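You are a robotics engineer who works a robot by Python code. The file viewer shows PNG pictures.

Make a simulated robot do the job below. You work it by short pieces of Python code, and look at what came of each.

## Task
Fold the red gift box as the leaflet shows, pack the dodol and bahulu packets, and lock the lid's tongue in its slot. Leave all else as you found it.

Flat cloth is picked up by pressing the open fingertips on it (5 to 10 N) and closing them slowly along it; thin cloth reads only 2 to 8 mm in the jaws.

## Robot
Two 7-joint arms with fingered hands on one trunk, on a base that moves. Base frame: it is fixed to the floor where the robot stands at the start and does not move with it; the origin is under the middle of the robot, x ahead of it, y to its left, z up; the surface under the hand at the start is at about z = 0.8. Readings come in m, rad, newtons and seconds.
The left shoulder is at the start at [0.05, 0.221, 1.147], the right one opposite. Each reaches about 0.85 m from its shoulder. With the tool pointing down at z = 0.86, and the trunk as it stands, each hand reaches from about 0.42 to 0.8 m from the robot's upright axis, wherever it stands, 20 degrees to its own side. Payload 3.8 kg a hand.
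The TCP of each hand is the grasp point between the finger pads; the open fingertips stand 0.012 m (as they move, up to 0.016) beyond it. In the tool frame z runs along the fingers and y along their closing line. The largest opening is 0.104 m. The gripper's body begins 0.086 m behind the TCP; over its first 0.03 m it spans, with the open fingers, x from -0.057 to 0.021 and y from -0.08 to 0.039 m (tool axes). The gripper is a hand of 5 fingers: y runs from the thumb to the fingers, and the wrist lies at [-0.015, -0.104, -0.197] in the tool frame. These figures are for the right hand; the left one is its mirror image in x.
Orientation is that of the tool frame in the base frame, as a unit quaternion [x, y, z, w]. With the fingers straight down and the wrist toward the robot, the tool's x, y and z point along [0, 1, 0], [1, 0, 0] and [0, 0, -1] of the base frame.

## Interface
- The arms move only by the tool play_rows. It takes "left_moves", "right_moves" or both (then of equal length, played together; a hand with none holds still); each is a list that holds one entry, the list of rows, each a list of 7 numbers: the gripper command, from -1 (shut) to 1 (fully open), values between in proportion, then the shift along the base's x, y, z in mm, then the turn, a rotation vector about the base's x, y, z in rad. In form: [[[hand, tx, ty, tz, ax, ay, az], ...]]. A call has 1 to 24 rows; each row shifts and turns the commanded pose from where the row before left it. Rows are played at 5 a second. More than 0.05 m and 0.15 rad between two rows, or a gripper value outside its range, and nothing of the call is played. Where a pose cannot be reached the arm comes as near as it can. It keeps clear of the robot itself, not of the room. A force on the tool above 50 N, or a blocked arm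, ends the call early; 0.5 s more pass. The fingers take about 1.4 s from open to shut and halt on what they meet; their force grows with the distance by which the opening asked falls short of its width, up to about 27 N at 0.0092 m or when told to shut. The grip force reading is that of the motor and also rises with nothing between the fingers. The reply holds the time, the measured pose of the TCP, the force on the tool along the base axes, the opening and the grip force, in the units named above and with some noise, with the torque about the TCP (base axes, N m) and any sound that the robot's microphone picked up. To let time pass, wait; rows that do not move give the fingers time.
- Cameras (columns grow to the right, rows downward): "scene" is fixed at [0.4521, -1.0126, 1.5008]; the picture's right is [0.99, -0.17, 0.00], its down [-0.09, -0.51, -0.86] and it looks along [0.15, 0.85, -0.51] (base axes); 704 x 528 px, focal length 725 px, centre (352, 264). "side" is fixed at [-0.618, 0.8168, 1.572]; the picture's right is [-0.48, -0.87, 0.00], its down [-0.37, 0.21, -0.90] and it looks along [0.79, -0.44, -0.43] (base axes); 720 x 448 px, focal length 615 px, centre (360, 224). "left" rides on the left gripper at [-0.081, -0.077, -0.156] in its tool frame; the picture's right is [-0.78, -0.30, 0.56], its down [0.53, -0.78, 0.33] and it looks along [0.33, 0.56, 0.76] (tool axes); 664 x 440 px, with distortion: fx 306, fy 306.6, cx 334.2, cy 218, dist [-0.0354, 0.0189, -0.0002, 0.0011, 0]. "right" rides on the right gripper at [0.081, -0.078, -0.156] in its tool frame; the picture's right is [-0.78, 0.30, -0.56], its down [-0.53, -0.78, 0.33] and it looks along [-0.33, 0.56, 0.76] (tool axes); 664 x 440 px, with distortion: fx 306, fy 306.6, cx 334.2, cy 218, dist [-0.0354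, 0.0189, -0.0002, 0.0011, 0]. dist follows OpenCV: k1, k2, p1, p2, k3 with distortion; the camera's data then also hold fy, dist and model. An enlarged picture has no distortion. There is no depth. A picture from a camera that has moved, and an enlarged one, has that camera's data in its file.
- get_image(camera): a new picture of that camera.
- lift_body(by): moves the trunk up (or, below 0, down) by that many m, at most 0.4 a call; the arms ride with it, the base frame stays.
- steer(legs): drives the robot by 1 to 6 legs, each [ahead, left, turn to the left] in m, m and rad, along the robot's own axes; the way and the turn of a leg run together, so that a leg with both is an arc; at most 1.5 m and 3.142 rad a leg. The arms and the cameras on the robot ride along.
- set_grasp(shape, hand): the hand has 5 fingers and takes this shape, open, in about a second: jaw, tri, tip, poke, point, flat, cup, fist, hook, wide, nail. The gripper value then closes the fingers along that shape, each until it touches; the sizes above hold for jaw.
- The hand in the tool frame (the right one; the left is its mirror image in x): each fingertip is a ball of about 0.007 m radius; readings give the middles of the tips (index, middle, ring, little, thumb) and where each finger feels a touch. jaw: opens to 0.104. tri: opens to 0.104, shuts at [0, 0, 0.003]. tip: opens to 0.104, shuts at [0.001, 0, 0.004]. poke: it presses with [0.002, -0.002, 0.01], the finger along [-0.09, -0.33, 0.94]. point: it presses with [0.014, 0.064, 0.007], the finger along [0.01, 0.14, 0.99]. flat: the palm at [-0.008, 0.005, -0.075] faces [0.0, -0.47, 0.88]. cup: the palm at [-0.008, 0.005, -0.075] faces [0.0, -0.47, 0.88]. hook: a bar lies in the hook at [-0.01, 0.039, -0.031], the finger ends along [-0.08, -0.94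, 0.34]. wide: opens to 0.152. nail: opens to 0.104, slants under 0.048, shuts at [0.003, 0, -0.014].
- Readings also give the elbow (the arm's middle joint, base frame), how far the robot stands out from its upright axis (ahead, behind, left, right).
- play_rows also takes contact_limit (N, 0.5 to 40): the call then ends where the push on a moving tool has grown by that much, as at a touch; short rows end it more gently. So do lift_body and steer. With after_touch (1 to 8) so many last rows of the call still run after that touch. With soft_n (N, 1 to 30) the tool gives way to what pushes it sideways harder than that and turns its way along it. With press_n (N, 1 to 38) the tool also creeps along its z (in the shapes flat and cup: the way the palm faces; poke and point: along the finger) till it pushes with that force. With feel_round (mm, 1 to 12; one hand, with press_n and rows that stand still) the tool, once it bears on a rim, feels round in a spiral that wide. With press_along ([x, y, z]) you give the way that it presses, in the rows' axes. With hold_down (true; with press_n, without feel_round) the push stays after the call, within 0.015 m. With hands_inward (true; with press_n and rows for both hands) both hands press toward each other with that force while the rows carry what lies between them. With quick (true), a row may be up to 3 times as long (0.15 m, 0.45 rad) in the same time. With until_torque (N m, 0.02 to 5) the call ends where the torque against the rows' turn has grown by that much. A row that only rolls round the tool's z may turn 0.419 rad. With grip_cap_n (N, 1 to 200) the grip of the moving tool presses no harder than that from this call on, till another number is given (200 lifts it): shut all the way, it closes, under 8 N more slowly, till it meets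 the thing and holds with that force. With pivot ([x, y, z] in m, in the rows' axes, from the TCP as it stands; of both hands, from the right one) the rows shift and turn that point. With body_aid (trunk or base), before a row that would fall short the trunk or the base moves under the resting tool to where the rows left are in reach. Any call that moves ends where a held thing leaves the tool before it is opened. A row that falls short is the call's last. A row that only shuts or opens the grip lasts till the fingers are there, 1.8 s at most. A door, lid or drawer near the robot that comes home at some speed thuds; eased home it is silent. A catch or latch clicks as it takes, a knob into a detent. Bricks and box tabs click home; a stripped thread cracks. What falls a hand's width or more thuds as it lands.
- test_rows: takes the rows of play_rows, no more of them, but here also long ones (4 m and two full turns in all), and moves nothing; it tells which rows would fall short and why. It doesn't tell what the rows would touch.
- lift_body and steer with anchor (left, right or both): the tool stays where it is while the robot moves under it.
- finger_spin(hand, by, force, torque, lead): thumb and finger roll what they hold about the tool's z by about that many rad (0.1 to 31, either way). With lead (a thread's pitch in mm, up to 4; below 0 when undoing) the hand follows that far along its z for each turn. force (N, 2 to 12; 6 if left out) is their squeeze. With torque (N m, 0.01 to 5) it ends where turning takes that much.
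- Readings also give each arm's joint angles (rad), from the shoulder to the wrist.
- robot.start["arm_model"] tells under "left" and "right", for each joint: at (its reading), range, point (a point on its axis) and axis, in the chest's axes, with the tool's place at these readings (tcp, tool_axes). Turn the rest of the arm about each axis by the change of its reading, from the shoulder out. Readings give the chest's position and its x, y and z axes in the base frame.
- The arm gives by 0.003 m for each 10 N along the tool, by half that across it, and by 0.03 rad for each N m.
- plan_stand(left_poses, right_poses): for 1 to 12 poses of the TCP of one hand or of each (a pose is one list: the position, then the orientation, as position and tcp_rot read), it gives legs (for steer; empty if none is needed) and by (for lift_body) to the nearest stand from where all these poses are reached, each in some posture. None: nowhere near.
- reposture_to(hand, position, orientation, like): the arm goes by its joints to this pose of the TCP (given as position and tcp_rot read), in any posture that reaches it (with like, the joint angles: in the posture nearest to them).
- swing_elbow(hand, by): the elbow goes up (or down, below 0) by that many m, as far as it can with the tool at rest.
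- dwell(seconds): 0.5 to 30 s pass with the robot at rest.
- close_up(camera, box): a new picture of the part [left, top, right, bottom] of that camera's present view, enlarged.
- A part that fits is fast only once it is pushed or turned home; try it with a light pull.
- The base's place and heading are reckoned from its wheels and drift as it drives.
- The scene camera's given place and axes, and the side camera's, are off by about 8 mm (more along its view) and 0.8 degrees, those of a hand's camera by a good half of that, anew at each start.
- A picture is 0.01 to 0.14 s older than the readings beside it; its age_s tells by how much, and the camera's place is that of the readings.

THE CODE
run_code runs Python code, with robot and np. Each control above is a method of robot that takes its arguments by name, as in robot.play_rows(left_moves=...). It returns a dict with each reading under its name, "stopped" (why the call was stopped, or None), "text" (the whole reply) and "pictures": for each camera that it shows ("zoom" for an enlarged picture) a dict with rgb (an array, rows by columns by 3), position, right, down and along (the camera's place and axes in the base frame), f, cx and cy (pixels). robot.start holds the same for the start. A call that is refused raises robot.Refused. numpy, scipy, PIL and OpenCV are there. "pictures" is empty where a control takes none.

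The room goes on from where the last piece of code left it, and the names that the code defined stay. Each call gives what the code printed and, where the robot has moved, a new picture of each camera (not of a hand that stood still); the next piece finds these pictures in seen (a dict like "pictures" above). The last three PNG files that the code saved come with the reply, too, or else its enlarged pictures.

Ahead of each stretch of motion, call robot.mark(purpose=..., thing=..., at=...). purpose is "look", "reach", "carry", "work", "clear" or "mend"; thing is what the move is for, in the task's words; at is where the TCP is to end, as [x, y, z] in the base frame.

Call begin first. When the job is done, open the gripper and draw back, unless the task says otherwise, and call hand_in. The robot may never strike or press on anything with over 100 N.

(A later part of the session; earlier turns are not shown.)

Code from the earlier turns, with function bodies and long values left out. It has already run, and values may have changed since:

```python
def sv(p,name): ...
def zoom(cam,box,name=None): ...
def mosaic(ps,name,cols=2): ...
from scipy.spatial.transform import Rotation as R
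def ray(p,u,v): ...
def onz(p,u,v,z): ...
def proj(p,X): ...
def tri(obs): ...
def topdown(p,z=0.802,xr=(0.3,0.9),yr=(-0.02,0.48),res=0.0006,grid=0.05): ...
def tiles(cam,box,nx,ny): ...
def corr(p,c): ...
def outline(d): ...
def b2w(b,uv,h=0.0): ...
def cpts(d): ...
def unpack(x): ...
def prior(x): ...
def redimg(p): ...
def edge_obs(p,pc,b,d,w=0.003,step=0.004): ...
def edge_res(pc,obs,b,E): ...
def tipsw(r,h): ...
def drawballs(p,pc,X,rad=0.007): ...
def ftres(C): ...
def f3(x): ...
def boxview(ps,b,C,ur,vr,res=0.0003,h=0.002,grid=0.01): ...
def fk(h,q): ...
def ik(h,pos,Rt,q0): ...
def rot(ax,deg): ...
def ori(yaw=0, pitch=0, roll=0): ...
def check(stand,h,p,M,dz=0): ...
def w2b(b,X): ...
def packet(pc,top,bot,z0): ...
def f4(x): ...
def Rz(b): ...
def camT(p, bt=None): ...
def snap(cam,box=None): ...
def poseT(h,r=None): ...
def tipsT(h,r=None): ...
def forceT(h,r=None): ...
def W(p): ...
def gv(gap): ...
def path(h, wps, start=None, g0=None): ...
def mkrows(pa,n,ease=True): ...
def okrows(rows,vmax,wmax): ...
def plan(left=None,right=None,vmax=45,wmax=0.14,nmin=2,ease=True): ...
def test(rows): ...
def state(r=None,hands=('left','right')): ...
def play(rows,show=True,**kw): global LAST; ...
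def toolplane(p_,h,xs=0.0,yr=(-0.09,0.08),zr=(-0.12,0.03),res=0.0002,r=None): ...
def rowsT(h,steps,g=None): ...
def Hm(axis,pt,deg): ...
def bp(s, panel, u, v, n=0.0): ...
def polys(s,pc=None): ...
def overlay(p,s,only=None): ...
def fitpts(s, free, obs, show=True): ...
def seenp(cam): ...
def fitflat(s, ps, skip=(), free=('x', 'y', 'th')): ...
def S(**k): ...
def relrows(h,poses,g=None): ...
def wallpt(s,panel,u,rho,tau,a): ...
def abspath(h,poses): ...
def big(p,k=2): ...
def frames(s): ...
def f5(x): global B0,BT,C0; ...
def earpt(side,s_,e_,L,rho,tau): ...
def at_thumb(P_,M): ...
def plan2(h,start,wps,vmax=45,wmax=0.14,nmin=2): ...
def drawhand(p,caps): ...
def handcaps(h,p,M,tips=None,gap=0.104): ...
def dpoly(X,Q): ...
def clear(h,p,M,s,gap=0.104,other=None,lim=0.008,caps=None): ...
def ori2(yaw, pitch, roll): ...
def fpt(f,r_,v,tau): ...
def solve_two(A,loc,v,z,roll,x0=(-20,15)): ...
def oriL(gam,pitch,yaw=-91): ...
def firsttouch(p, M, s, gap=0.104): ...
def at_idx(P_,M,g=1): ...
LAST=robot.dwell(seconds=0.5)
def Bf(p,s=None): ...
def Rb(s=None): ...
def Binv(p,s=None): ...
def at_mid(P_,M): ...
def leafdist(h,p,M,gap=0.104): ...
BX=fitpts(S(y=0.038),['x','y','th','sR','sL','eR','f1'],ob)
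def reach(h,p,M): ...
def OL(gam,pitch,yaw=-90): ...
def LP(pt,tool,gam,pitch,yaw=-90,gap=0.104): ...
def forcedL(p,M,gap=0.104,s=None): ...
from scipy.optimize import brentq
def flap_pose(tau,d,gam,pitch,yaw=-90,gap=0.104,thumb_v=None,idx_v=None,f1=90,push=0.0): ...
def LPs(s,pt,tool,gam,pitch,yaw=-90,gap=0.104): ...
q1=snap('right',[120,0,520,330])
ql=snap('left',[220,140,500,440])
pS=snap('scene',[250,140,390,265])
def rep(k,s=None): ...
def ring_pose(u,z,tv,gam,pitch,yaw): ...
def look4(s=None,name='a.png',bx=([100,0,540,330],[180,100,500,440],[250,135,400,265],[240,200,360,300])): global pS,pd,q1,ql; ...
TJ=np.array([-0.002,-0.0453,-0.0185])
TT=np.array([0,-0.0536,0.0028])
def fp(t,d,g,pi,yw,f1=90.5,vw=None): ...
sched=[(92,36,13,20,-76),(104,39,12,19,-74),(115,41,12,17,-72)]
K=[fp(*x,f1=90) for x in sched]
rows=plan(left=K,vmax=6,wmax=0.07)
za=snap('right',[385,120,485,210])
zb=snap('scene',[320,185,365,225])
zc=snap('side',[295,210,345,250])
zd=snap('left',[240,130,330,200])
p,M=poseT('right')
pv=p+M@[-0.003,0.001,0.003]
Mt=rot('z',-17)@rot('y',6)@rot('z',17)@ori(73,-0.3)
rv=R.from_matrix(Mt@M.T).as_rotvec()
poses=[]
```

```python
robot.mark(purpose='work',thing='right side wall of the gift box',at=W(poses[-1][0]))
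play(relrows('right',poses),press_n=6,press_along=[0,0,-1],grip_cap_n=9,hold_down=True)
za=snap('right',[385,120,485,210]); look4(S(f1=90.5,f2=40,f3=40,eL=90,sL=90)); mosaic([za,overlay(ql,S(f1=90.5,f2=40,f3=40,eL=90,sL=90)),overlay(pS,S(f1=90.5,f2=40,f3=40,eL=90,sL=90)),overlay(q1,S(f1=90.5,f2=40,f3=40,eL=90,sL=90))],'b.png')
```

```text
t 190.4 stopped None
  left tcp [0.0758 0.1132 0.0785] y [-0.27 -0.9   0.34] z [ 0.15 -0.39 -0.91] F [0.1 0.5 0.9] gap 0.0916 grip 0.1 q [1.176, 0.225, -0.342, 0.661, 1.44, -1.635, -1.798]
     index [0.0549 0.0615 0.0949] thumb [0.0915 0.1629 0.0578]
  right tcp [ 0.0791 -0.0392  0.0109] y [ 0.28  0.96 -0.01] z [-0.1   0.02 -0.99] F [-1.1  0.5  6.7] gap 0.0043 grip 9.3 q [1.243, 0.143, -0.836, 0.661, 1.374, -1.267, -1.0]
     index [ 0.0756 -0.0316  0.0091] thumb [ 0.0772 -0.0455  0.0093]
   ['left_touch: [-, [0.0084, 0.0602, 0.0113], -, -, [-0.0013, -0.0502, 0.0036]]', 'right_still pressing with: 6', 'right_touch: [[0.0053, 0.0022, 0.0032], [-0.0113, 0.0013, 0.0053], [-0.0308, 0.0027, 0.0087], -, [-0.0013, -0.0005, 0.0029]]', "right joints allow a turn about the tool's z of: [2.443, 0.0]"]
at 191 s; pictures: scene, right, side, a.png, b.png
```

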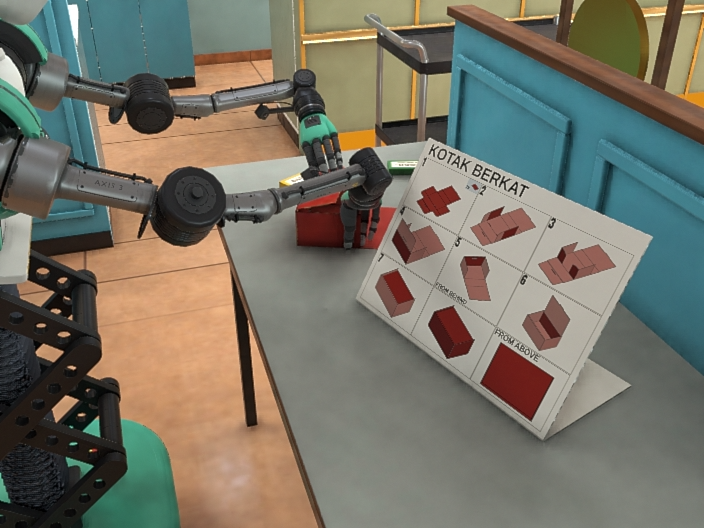

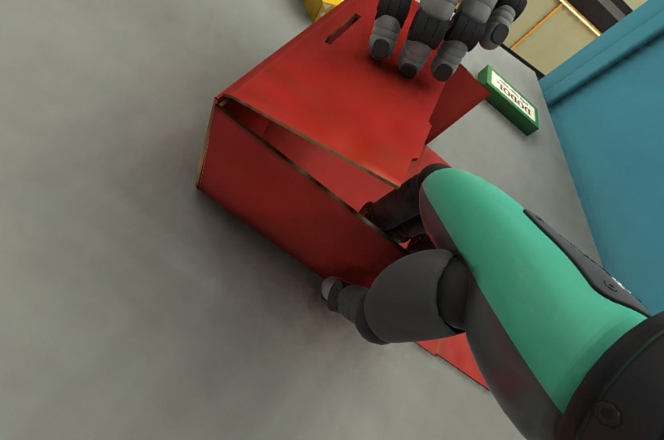

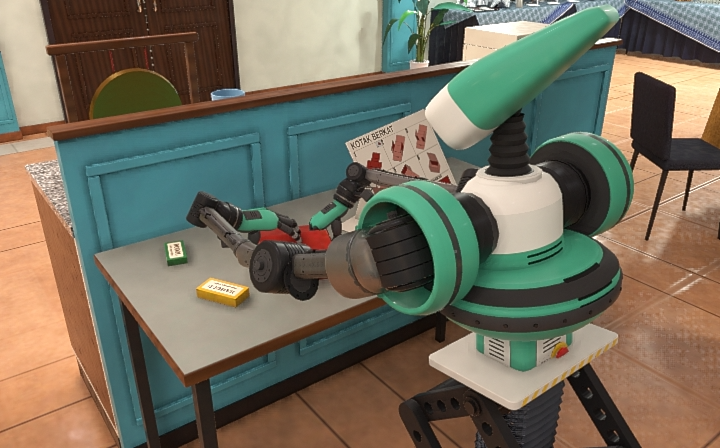

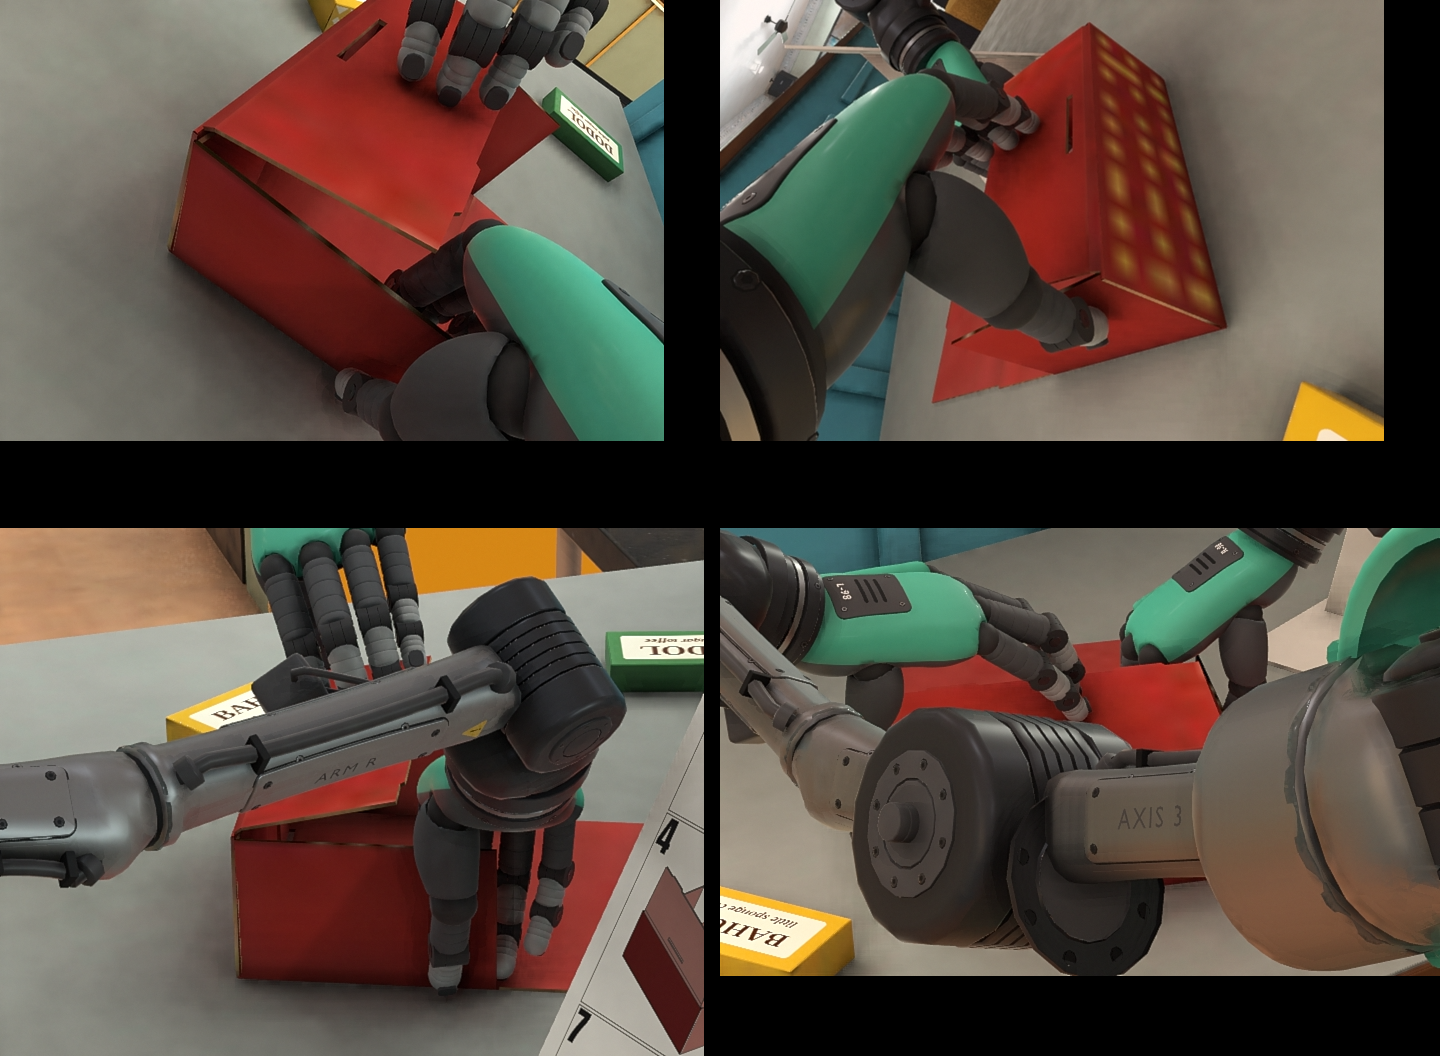

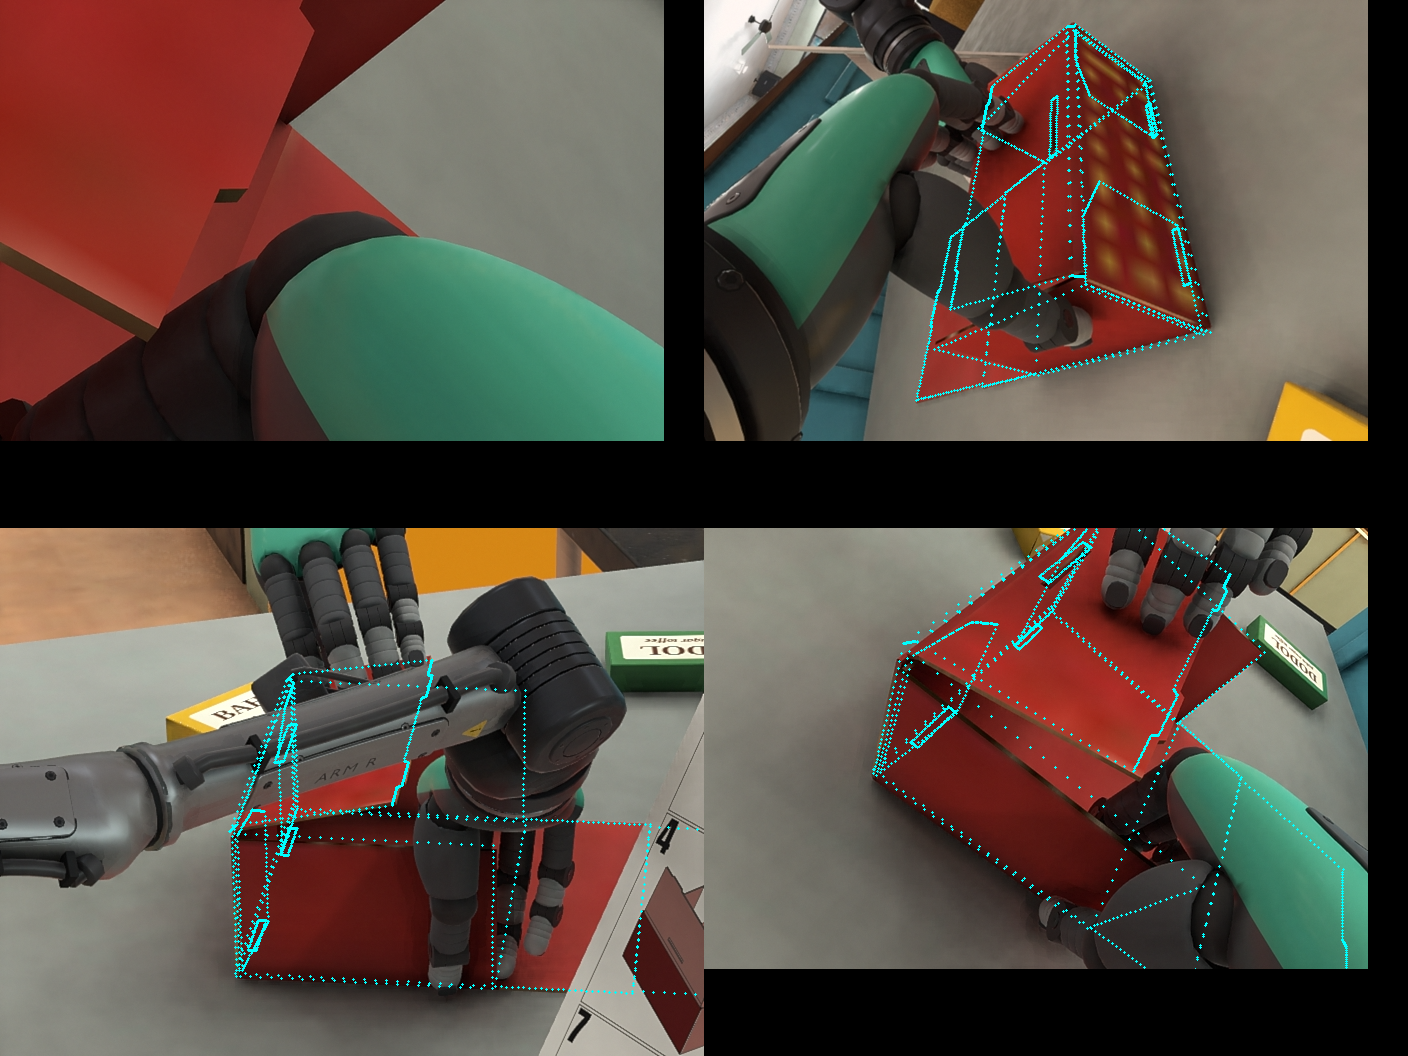

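```python
obs=[(q1,'front',-62.5,-91.5,168,250),(q1,'front',-138,-91.5,193,132),(q1,'sL',62.5,166.2,558,129),(q1,'inner',-217.2,-85.5,437,247),
(ql,'front',-62.5,91.5,506,326),(ql,'front',-62.5,-91.5,444,80),(ql,'front',-138,-91.5,368,23),(ql,'lid',250,87.6,212,403),(ql,'sL',62.5,90.5,335,374),
(pS,'front',-62.5,-91.5,238,450),(pS,'sR',62.5,-166.2,496,323),(pS,'sR',62.5,-90.5,497,463),(pS,'inner',-217.2,-85.5,397,277)]
s1=fitpts(S(f1=90,f2=40,f3=40,eL=90,sL=90),['x','y','th','sR','sL','f1','f3'],obs); BX.update(s1)
p,M=poseT('left'); print(Binv(p+M@TJ),Binv(p+M@TT))
vwall=0.0915
sched=[(92,36,13,20,-76),(104,39,12,19,-74),(115,41,12,17,-72)]
K=[fp(*x,f1=90) for x in sched]
rows=plan(left=K,vmax=6,wmax=0.07)
robot.mark(purpose='work',thing='inner flap of the gift box',at=W(K[-1][0]))
play(rows,contact_limit=5)
look4(S(f1=90.5,f2=57,f3=57,eL=90,sL=90))
print([Binv(t).round(4) for t in tipsT('left')])
```

```text
{'x': 0.0821, 'y': 0.0592, 'th': -23.7698, 'sR': 88.028, 'sL': 95.3365, 'f1': 90.6511, 'f3': 38.9659} res mm [ 0.5  0.4  1.3  0.6 -0.5 -0.2 -0.8  0.3  0.3 -0.  -0.6 -0.4  0.8  0.8
 -0.1 -0.3 -0.  -0.4  0.7  0.2 -0.   0.  -0.8 -0.8 -1.  -0.4]
[-0.0401  0.0942  0.0792] [-0.0329  0.096   0.0575]
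t 192.8 stopped stopped in row 5 (left hand): the force on the tool changed by as much as was asked; the commanded pose now lies on the row's line, as far along as the tool got
  left tcp [0.0766 0.1094 0.0642] y [-0.2  -0.93  0.32] z [ 0.15 -0.35 -0.92] F [-0.3  2.8  2. ] gap 0.0942 grip 0.0 q [1.129, 0.229, -0.349, 0.73, 1.407, -1.578, -1.714]
     index [0.0605 0.0545 0.0791] thumb [0.0871 0.1627 0.0444]
  right tcp [ 0.0793 -0.0394  0.0107] y [ 0.28  0.96 -0.  ] z [-0.1   0.02 -0.99] F [ 0.5 -1.3  6.3] gap 0.0048 grip 9.2 q [1.243, 0.145, -0.836, 0.663, 1.372, -1.265, -1.0]
     index [ 0.0757 -0.0318  0.0089] thumb [ 0.0774 -0.0458  0.0091]
   ['left_touch: [[-0.0087, 0.0578, 0.0081], -, -, -, [-0.0027, -0.052, 0.0033]]', 'right_still pressing with: 6', 'right_touch: [[0.0062, 0.0034, 0.0039], [-0.0104, -0.0001, 0.0024], [-0.031, 0.0021, 0.0078], -, [-0.0001, -0.0012, 0.0022]]', "left joints allow a turn about the tool's z of: [0.175, -4.014]", "stopped in row 5 (left hand): the force on the tool changed by as much as was asked; the commanded pose now lies on the row's line, as far along as the tool got"]
[array([-0.0179, -0.013 ,  0.0791]), array([-0.0024, -0.0093,  0.0812]), array([ 0.0117, -0.0034,  0.0904]), array([0.0215, 0.0077, 0.109 ]), array([-0.0372,  0.0968,  0.0444])]
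at 193 s; pictures: scene, left, side, a.png, b.png
```

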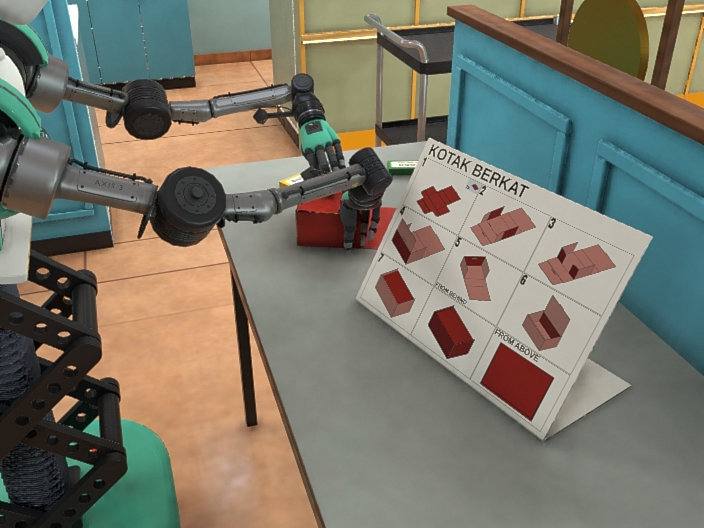

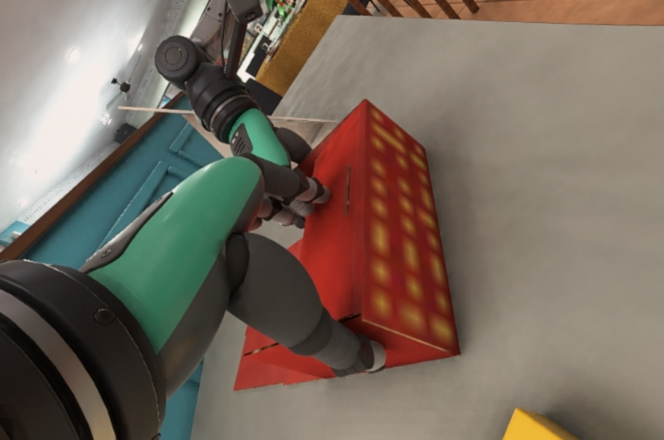

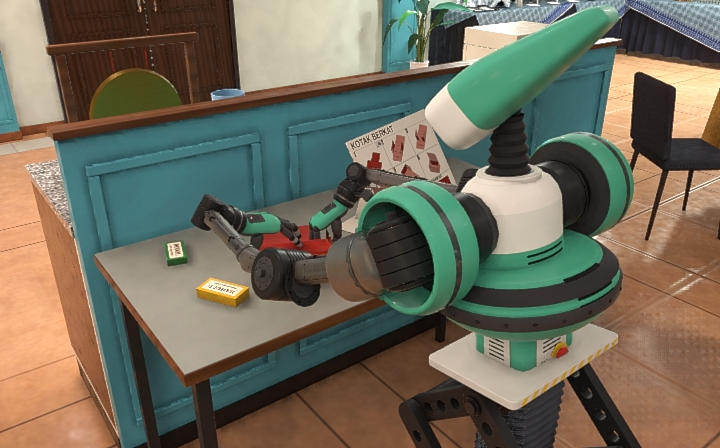

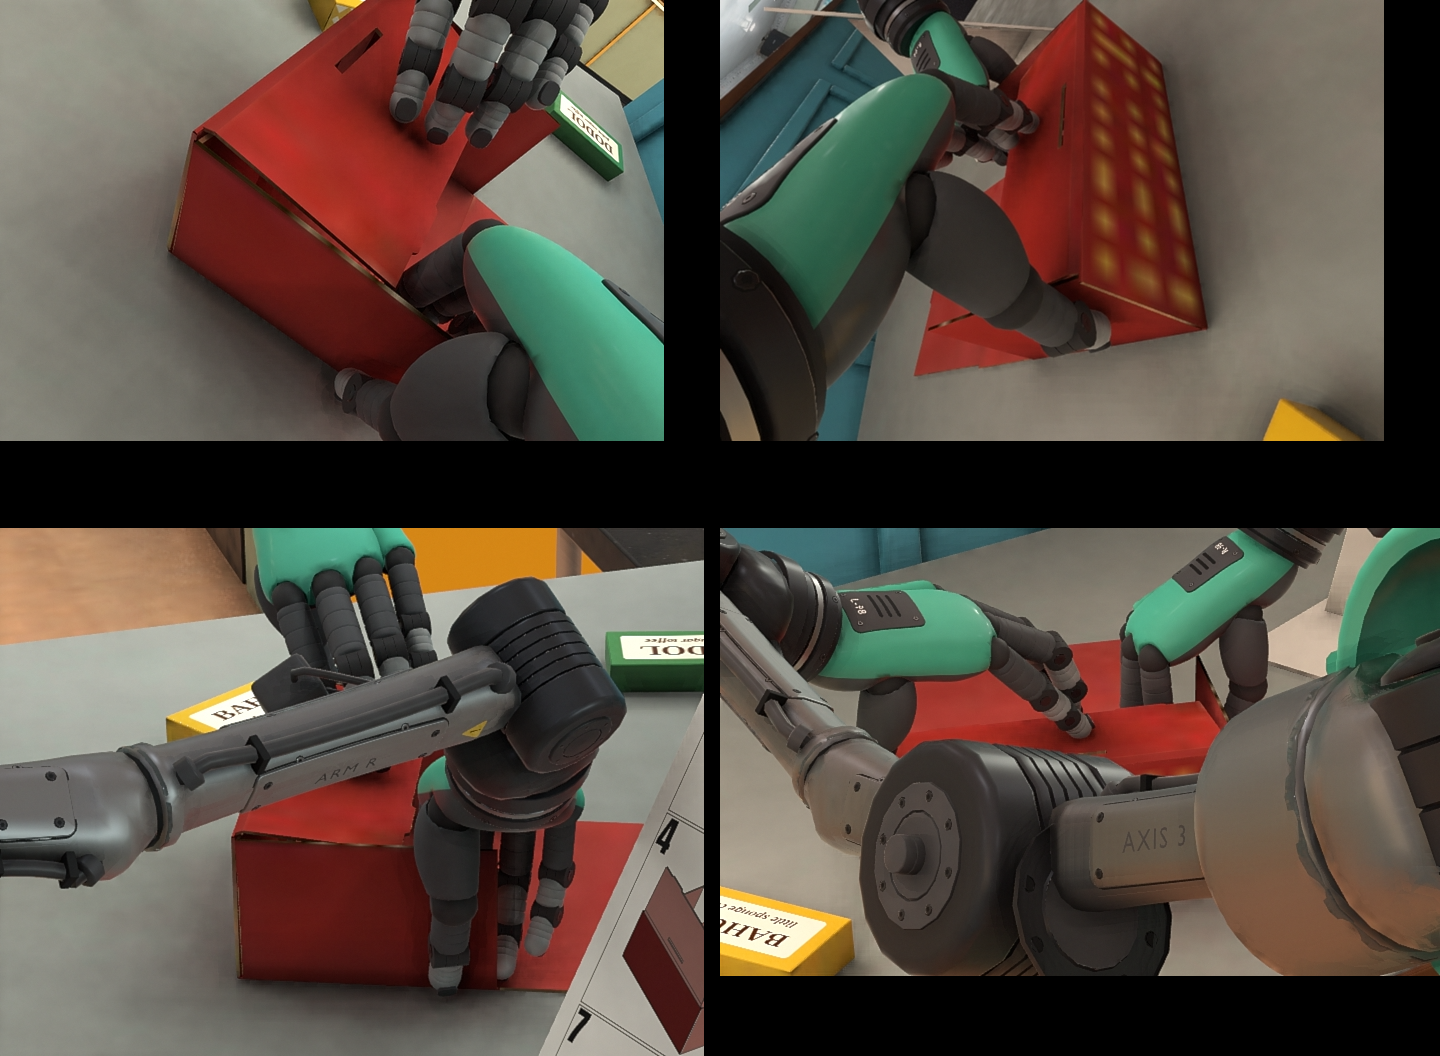

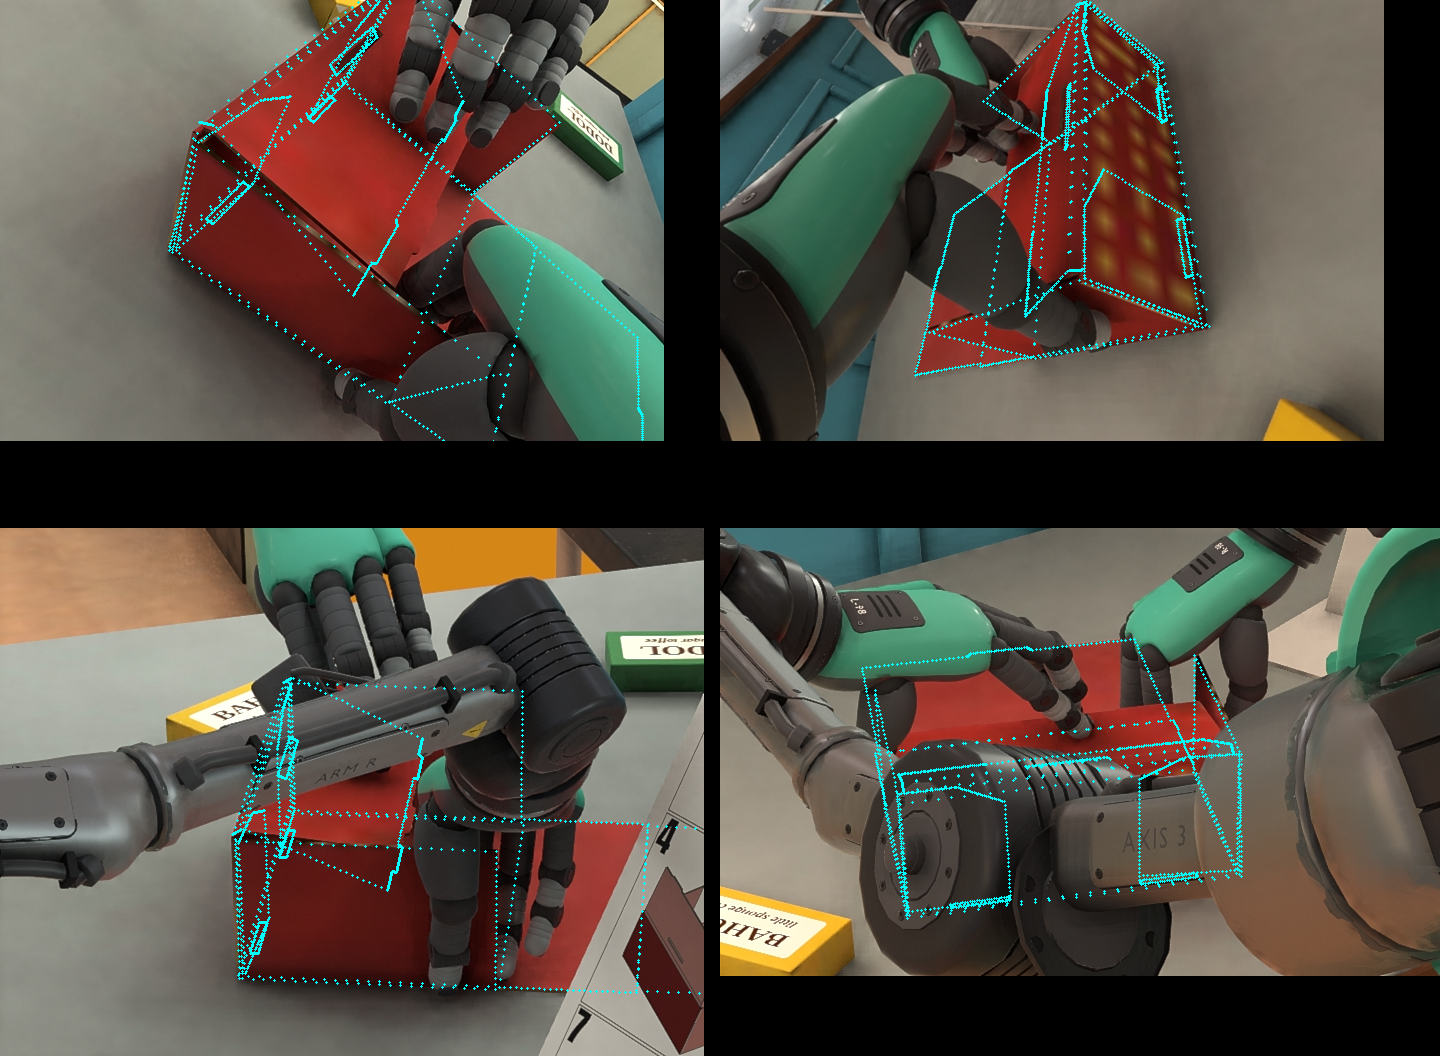

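```python
za=snap('left',[300,270,420,380]); zb=snap('side',[250,228,290,262]); zc=snap('right',[380,40,520,170]); zd=snap('right',[200,80,420,240])
mosaic([za,zb,zc,zd],'a.png')
obs=[(q1,'inner',-217.2,-85.5,394,288),(pS,'inner',-217.2,-85.5,404,312),(q1,'sL',62.5,166.2,558,129),(ql,'sL',62.5,166.2,208,329),(q1,'front',-138,-91.5,192,133),(q1,'inner',-150.5,-22,338,71)]
s1=fitpts(S(f2=47,f3=47),['f1','f2','f3','sL'],obs)
p,M=poseT('left'); print(Binv(p+M@TJ),Binv(p+M@TT),LAST['left_fingertips'])
```

```text
{'f1': 90.9974, 'f2': 93.5505, 'f3': -1.4767, 'sL': 92.0771} res mm [ 3.  -1.8 -0.5  2.7  0.3 -3.   1.3 -1.2  1.9  0.3 -2.1 -1.4]
[-0.0411  0.09    0.0665] [-0.0349  0.0928  0.0446] [[-0.0051, 0.0589, 0.0029], [0.0109, 0.0591, 0.0043], [0.0276, 0.0593, -0.0017], [0.0437, 0.0568, -0.0191], [-0.0011, -0.0578, 0.0013]]
at 196 s; pictures: a.png
```

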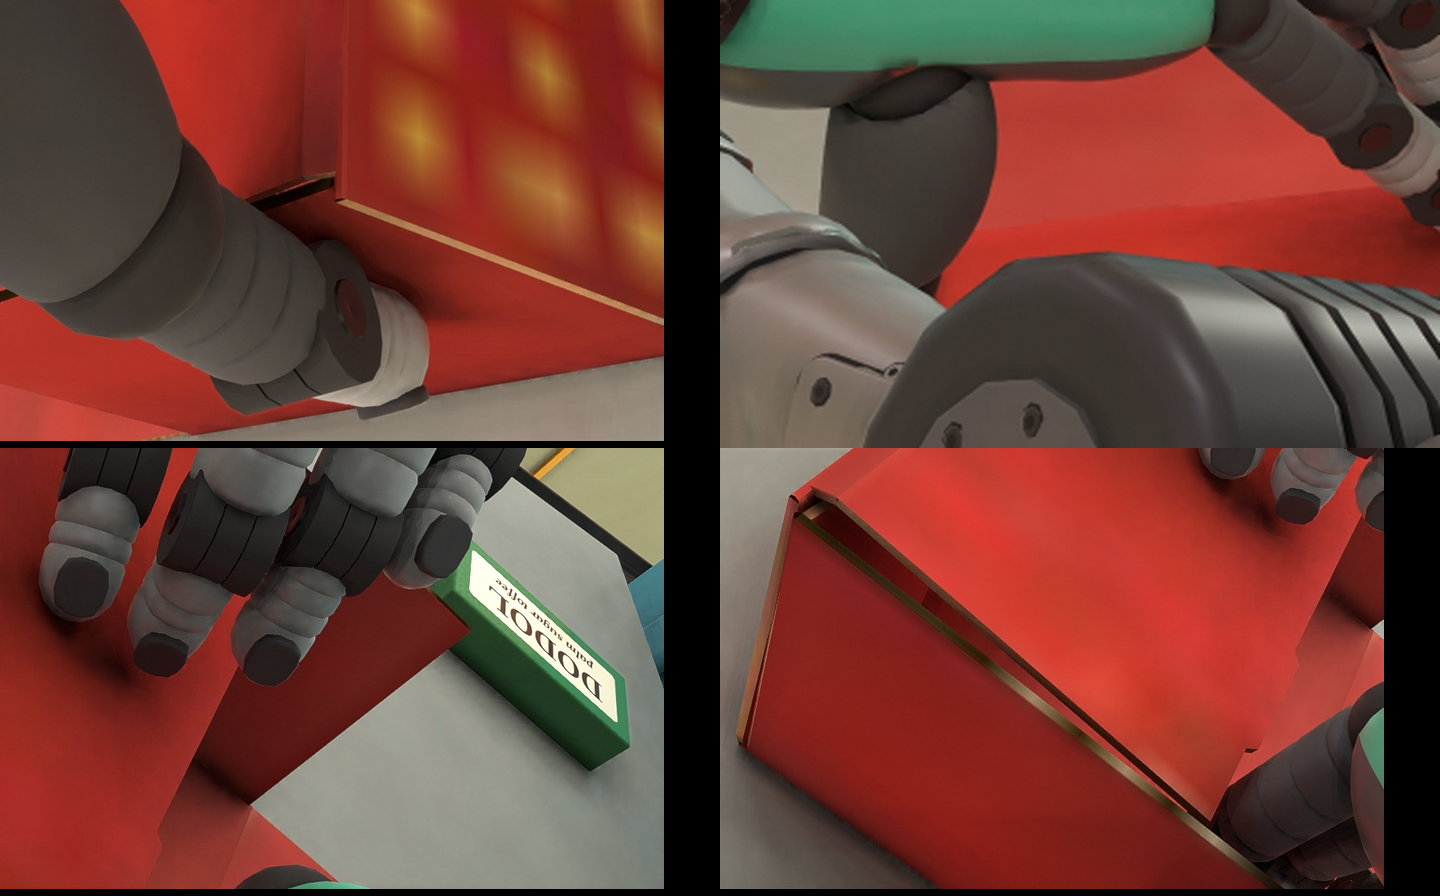

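```python
vwall=0.094
p,M=poseT('left')
K0=(p+Rb()@[0,0.0045,0.002],M,1)
sched=[(104,40,12,19,-74),(117,41,12,18,-73),(130,41,12,16,-73)]
K=[fp(*x,f1=90.5) for x in sched]
for k in K: rep(k)
rows=plan(left=[K0]+K,vmax=5,wmax=0.07)
robot.mark(purpose='work',thing='inner flap of the gift box',at=W(K[-1][0]))
play(rows,contact_limit=5)
look4(S(f1=90.5,f2=65,f3=65,eL=90,sL=90))
print([Binv(t).round(4) for t in tipsT('left')])
```

```text
th [-35. 102.  41.] idx [-17.  -8.  76.] ring [14. -0. 87.] tau (102, 'index0') sL (90, 'thumb1') {'index0/inner': -2, 'thumb1/sL': 0, 'thumb0/sL': 2, 'thumb1/inner': 3} | every row is in reach
th [-38. 103.  33.] idx [-18.  -8.  67.] ring [14.  0. 77.] tau (117, 'index0') sL (91, 'thumb1') {'index0/inner': 0, 'thumb1/sL': 0, 'thumb1/inner': 1, 'thumb2/sL': 1, 'thumb2/inner': 3, 'thumb0/sL': 3} | every row is in reach
th [-43. 103.  28.] idx [-21.  -8.  57.] ring [10.  0. 68.] tau (129, 'index0') sL (92, 'thumb1') {'thumb2/strip': -2, 'thumb2/inner': -2, 'thumb1/strip': -1, 'index0/inner': -1, 'thumb1/inner': -1, 'thumb1/sL': -1, 'thumb2/sL': -1, 'thumb1/front': 0, 'thumb2/front': 0, 'thumb1/eL': 1, 'thumb2/eL': 1} | every row is in reach
t 201.0 stopped None
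  left tcp [0.0749 0.1146 0.0464] y [-0.16 -0.95  0.27] z [ 0.16 -0.29 -0.94] F [-0.1 -0.7  1.6] gap 0.0958 grip 0.1 q [1.08, 0.244, -0.367, 0.796, 1.365, -1.532, -1.667]
     index [0.0608 0.0613 0.0564] thumb [0.0852 0.1709 0.0291]
  right tcp [ 0.0806 -0.0391  0.0115] y [ 0.28  0.96 -0.01] z [-0.1   0.02 -0.99] F [-1.5 -1.4  6.4] gap 0.0044 grip 8.9 q [1.243, 0.143, -0.834, 0.661, 1.37, -1.267, -1.0]
     index [ 0.077  -0.0315  0.0097] thumb [ 0.0778 -0.0443  0.0099]
   ['left_touch: [[-0.0105, 0.0529, 0.0072], -, -, -, -]', 'right_still pressing with: 6', 'right_touch: [[0.005, 0.004, 0.005], [-0.0107, 0.0004, 0.0014], [-0.0321, 0.0013, 0.0079], -, [-0.0005, -0.0009, 0.0021]]', "left joints allow a turn about the tool's z of: [0.349, -4.014]"]
[array([-0.0204, -0.0067,  0.0564]), array([-0.0036, -0.0052,  0.0602]), array([0.0104, 0.0008, 0.0693]), array([0.0202, 0.0113, 0.0883]), array([-0.0422,  0.1035,  0.0291])]
at 202 s; pictures: scene, left, side, a.png, b.png
```

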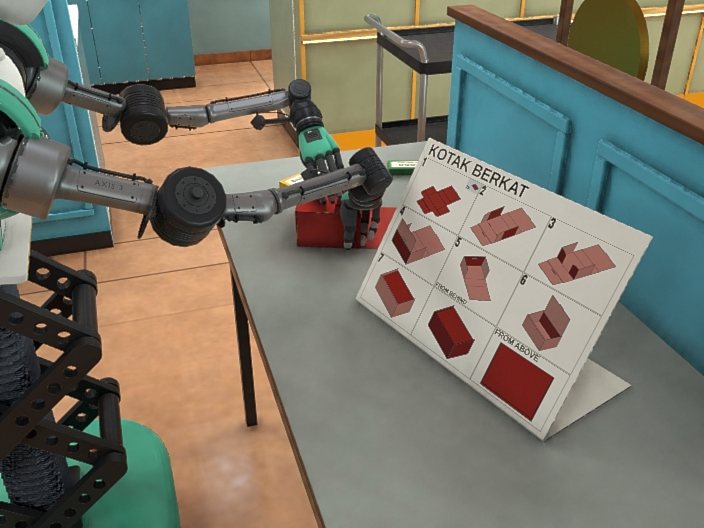

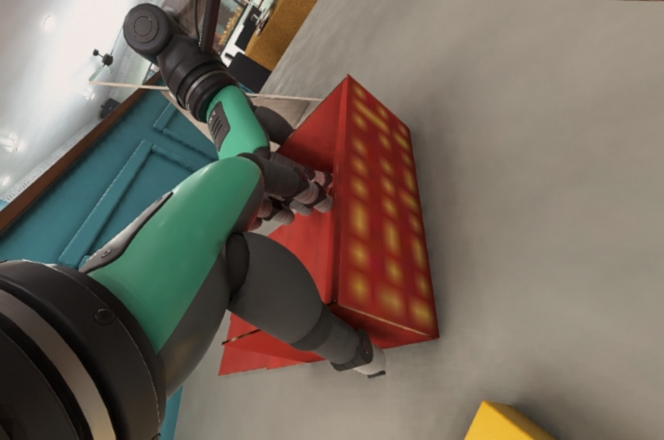

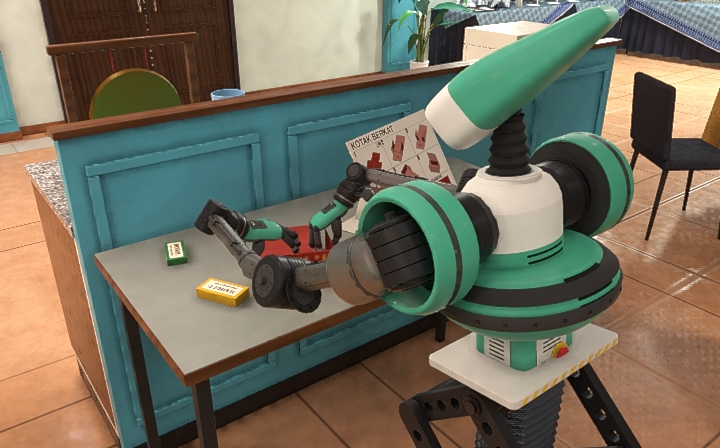

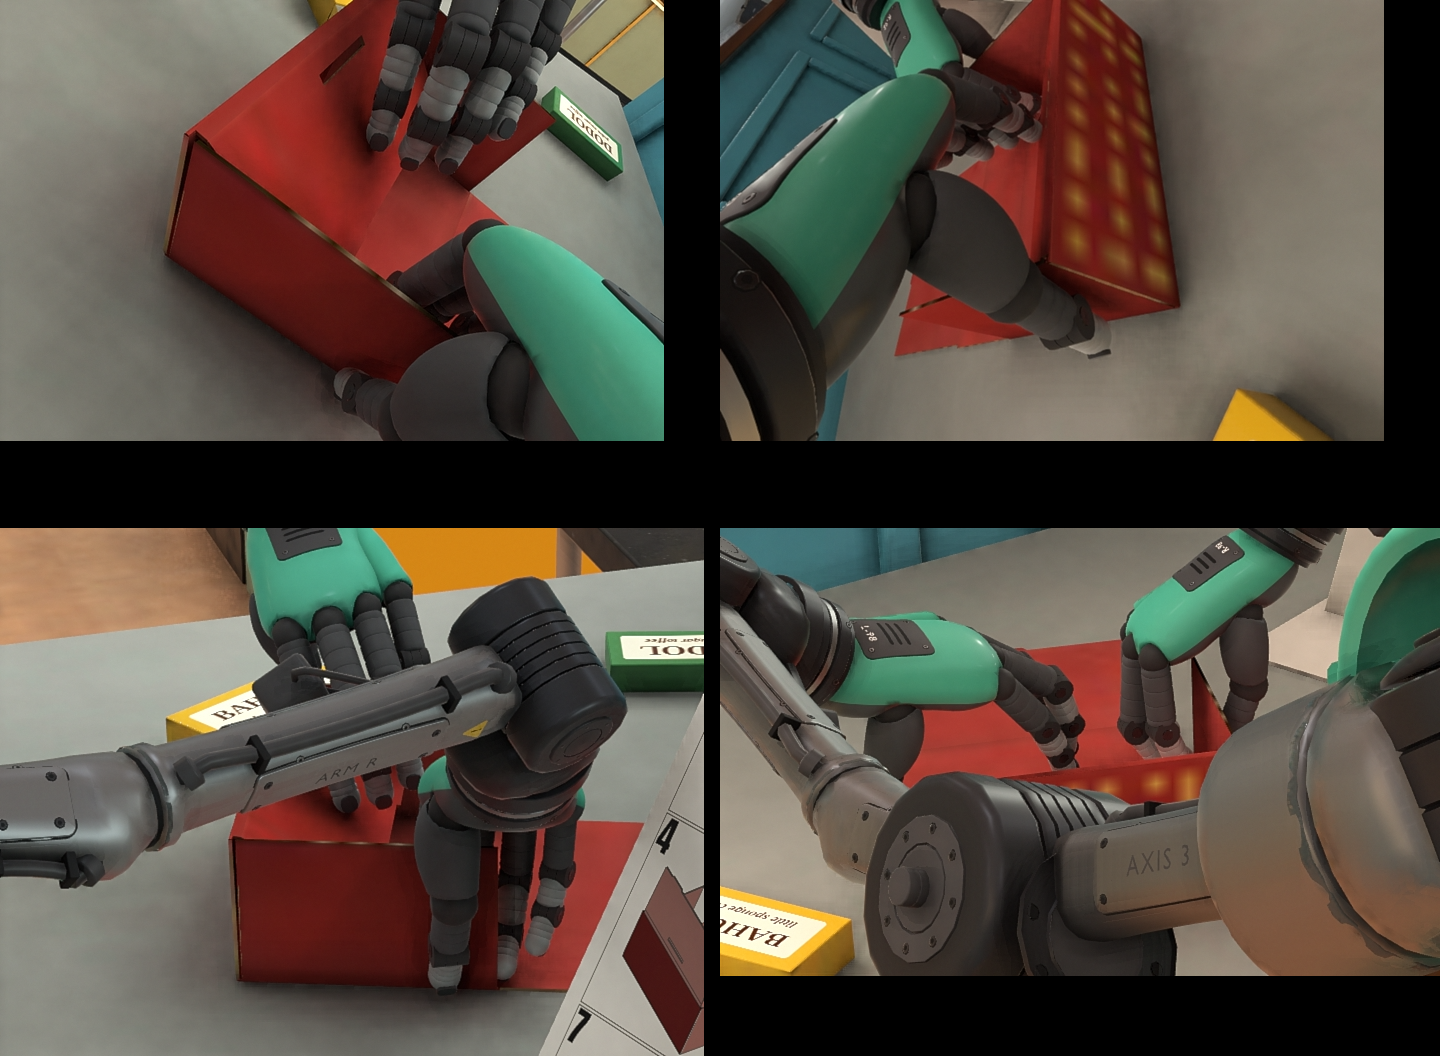

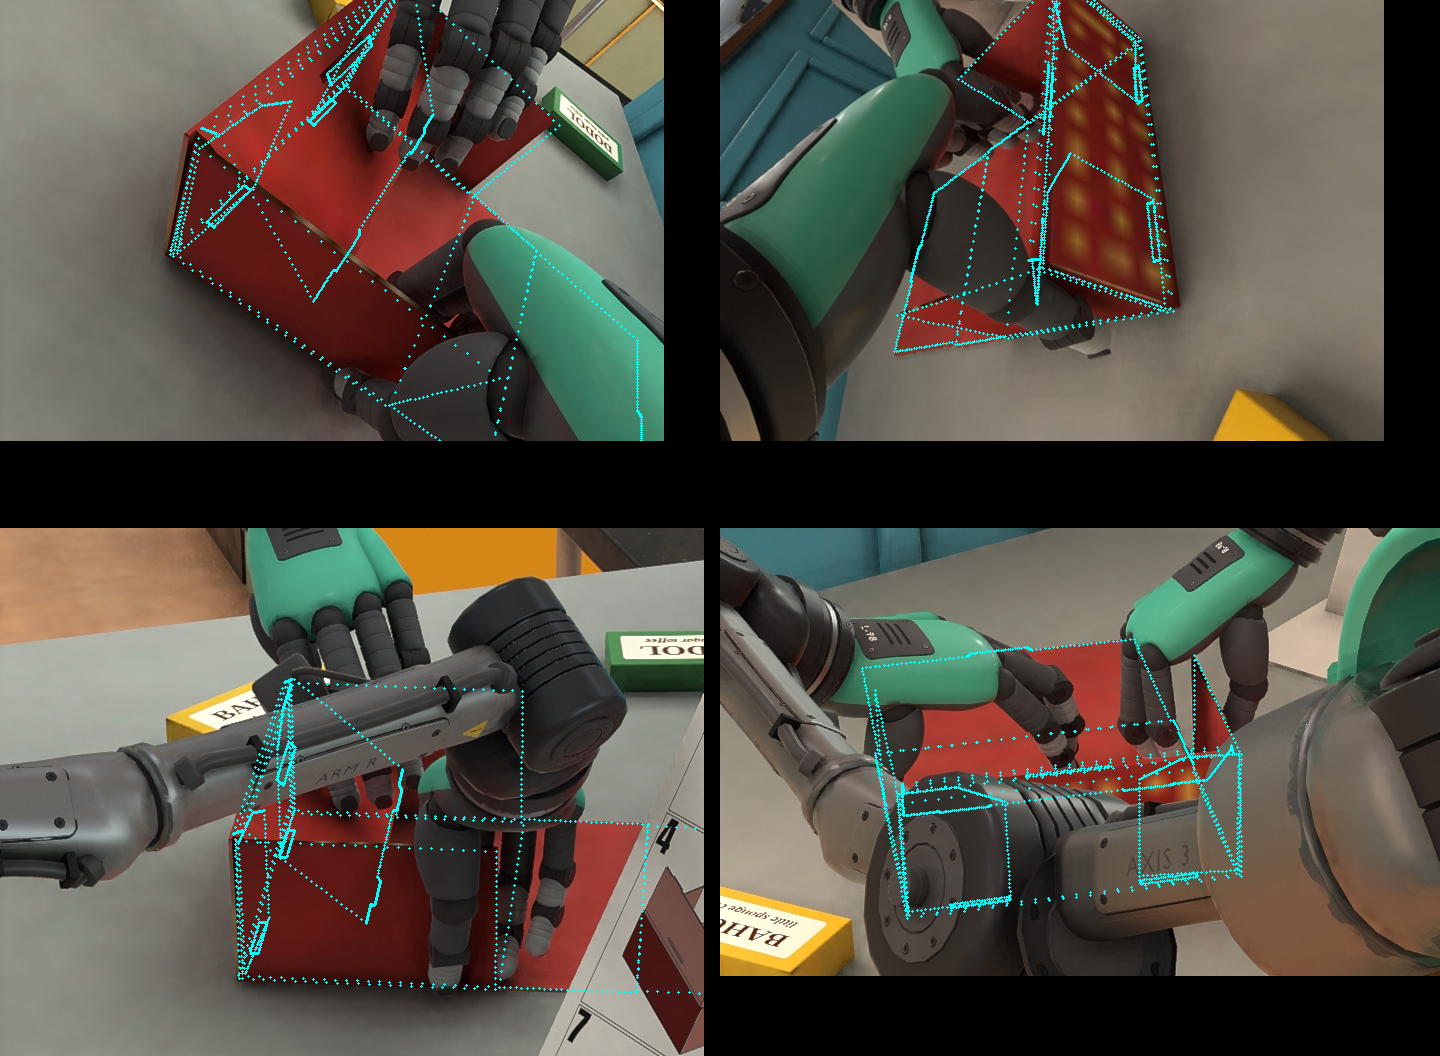

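```python
obs=[(q1,'front',-62.5,-91.5,165,256),(q1,'front',-138,-91.5,185,135),(q1,'sL',62.5,166.2,555,126),(q1,'sL',62.5,90.5,470,191),
(ql,'front',-62.5,91.5,459,306),(ql,'front',-62.5,-91.5,422,42),(ql,'front',-138,91.5,327,268),(ql,'lid',250,87.6,175,355),(ql,'sL',62.5,166.2,180,314),
(pS,'front',-62.5,-91.5,237,453),(pS,'sR',62.5,-166.2,496,319),(pS,'sR',62.5,-90.5,497,463),(pS,'front',-138,-91.5,230,312)]
s1=fitpts(S(f1=90,f2=64,f3=64,eL=90,sL=90,eR=93),['x','y','th','sR','sL','f1'],obs); BX.update(s1)
print([Binv(t).round(4) for t in tipsT('left')])
def OL2(gam,pitch,yaw): return Rb()@rot('y',-gam)@ori(yaw,pitch)
# tip positions against the opening
def tipL(gap):
    k=(0.104-gap)/2; bul=0.004*np.sin(np.pi*min(1,k/0.052))
    return np.array([-0.006,0.058-k,0.003+bul]),np.array([0,-0.0593+k,0.002+bul])
def pinch_pose(idx,yaw,pitch,gam,thumb_u=None,gap=None):
    M=OL2(gam,pitch,yaw)
    def tu(g): a,b=tipL(g); return idx[0]+(Rb().T@M@(b-a))[0]
    if gap is None: gap=brentq(lambda g:tu(g)-thumb_u,-0.01,0.2)
    gap=min(gap,0.104); a,b=tipL(gap); return (Bf(idx)-M@a,M,gv(gap))
def idx_at(tau,d,v,f1=90):
    c=Binv(bp(S(f1=f1,f2=tau/2,f3=tau/2),'inner',-143-d,0,-7.0)); c[1]=v; return c
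def rep2(k,tau):
    p,M,g=k; gap=(g+1)/2*0.104; a,b=tipL(gap); s=S(f1=90,f2=tau/2,f3=tau/2,eR=90)
    print('gap',round(gap,3),'th',(Binv(p+M@b)*1000).round(),'idx',(Binv(p+M@a)*1000).round(),clear('left',p,M,s,gap,other=handcaps('right',*poseT('right'),gap=0.004),lim=0.003),'|',reach('left',p,M)[:60].split('\n')[0])
i0=Binv(tipsT('left')[0]); print(i0,idx_at(128,41,0))
KK=[(pinch_pose(i0+[0,0.002,0],-66,14,10,gap=0.104),128),(pinch_pose(i0+[0,0.003,0],-58,13,8,gap=0.104),128),(pinch_pose(i0+[0,0.001,0],-48,11,6,thumb_u=-0.084),128),(pinch_pose(idx_at(131,41,i0[1]),-30,8,3,thumb_u=-0.077),131),(pinch_pose(idx_at(135,42,i0[1]),-12,6,0,thumb_u=-0.073),135)]
for k,t in KK: rep2(k,t)
```

```text
{'x': 0.0807, 'y': 0.0599, 'th': -23.0588, 'sR': 90.3893, 'sL': 91.4283, 'f1': 89.2411} res mm [ 1.3 -0.8  1.6 -0.   0.6 -1.5 -0.6  2.  -0.2  0.9 -0.8 -2.2  1.5 -1.7
 -0.8 -0.2 -0.1 -0.8  0.6 -1.  -0.2  0.  -1.2 -1.3  0.  -0.5]
[array([-0.0189, -0.0065,  0.0564]), array([-0.0021, -0.0052,  0.0602]), array([0.012 , 0.0006, 0.0693]), array([0.0219, 0.011 , 0.0883]), array([-0.0394,  0.1039,  0.0291])]
[-0.0189 -0.0065  0.0564] [-0.0214  0.      0.059 ]
gap 0.104 th [-54. 102.  22.] idx [-19.  -5.  56.] {'thumb2/front': -6, 'thumb1/front': -5, 'thumb2/strip': -3, 'thumb2/sL': -3, 'thumb2/inner': -2, 'thumb2/eL': -2, 'thumb1/strip': -1, 'index0/inner': -1, 'thumb1/sL': -1, 'thumb1/eL': -1, 'thumb0/front': 1, 'thumb1/inner': 1, 'thumb0/sL': 2, 'thumb0/eL': 2} | every row is in reach
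gap 0.104 th [-70.  97.  24.] idx [-19.  -4.  56.] {'index0/inner': -1, 'thumb1/front': 1, 'thumb0/front': 1, 'thumb2/front': 2, 'thumb1/strip': 3, 'thumb2/strip': 3} | every row is in reach
gap 0.096 th [-84.  78.  30.] idx [-19.  -6.  56.] {'index0/inner': 0} | every row is in reach
gap 0.054 th [-77.  32.  46.] idx [-22.  -7.  57.] {'index0/inner': 2} | every row is in reach
gap 0.039 th [-73.  10.  49.] idx [-23.  -7.  54.] {'thumb0/front': 2, 'index0/inner': 2} | every row is in reach
at 204 s; pictures: scene, side
```

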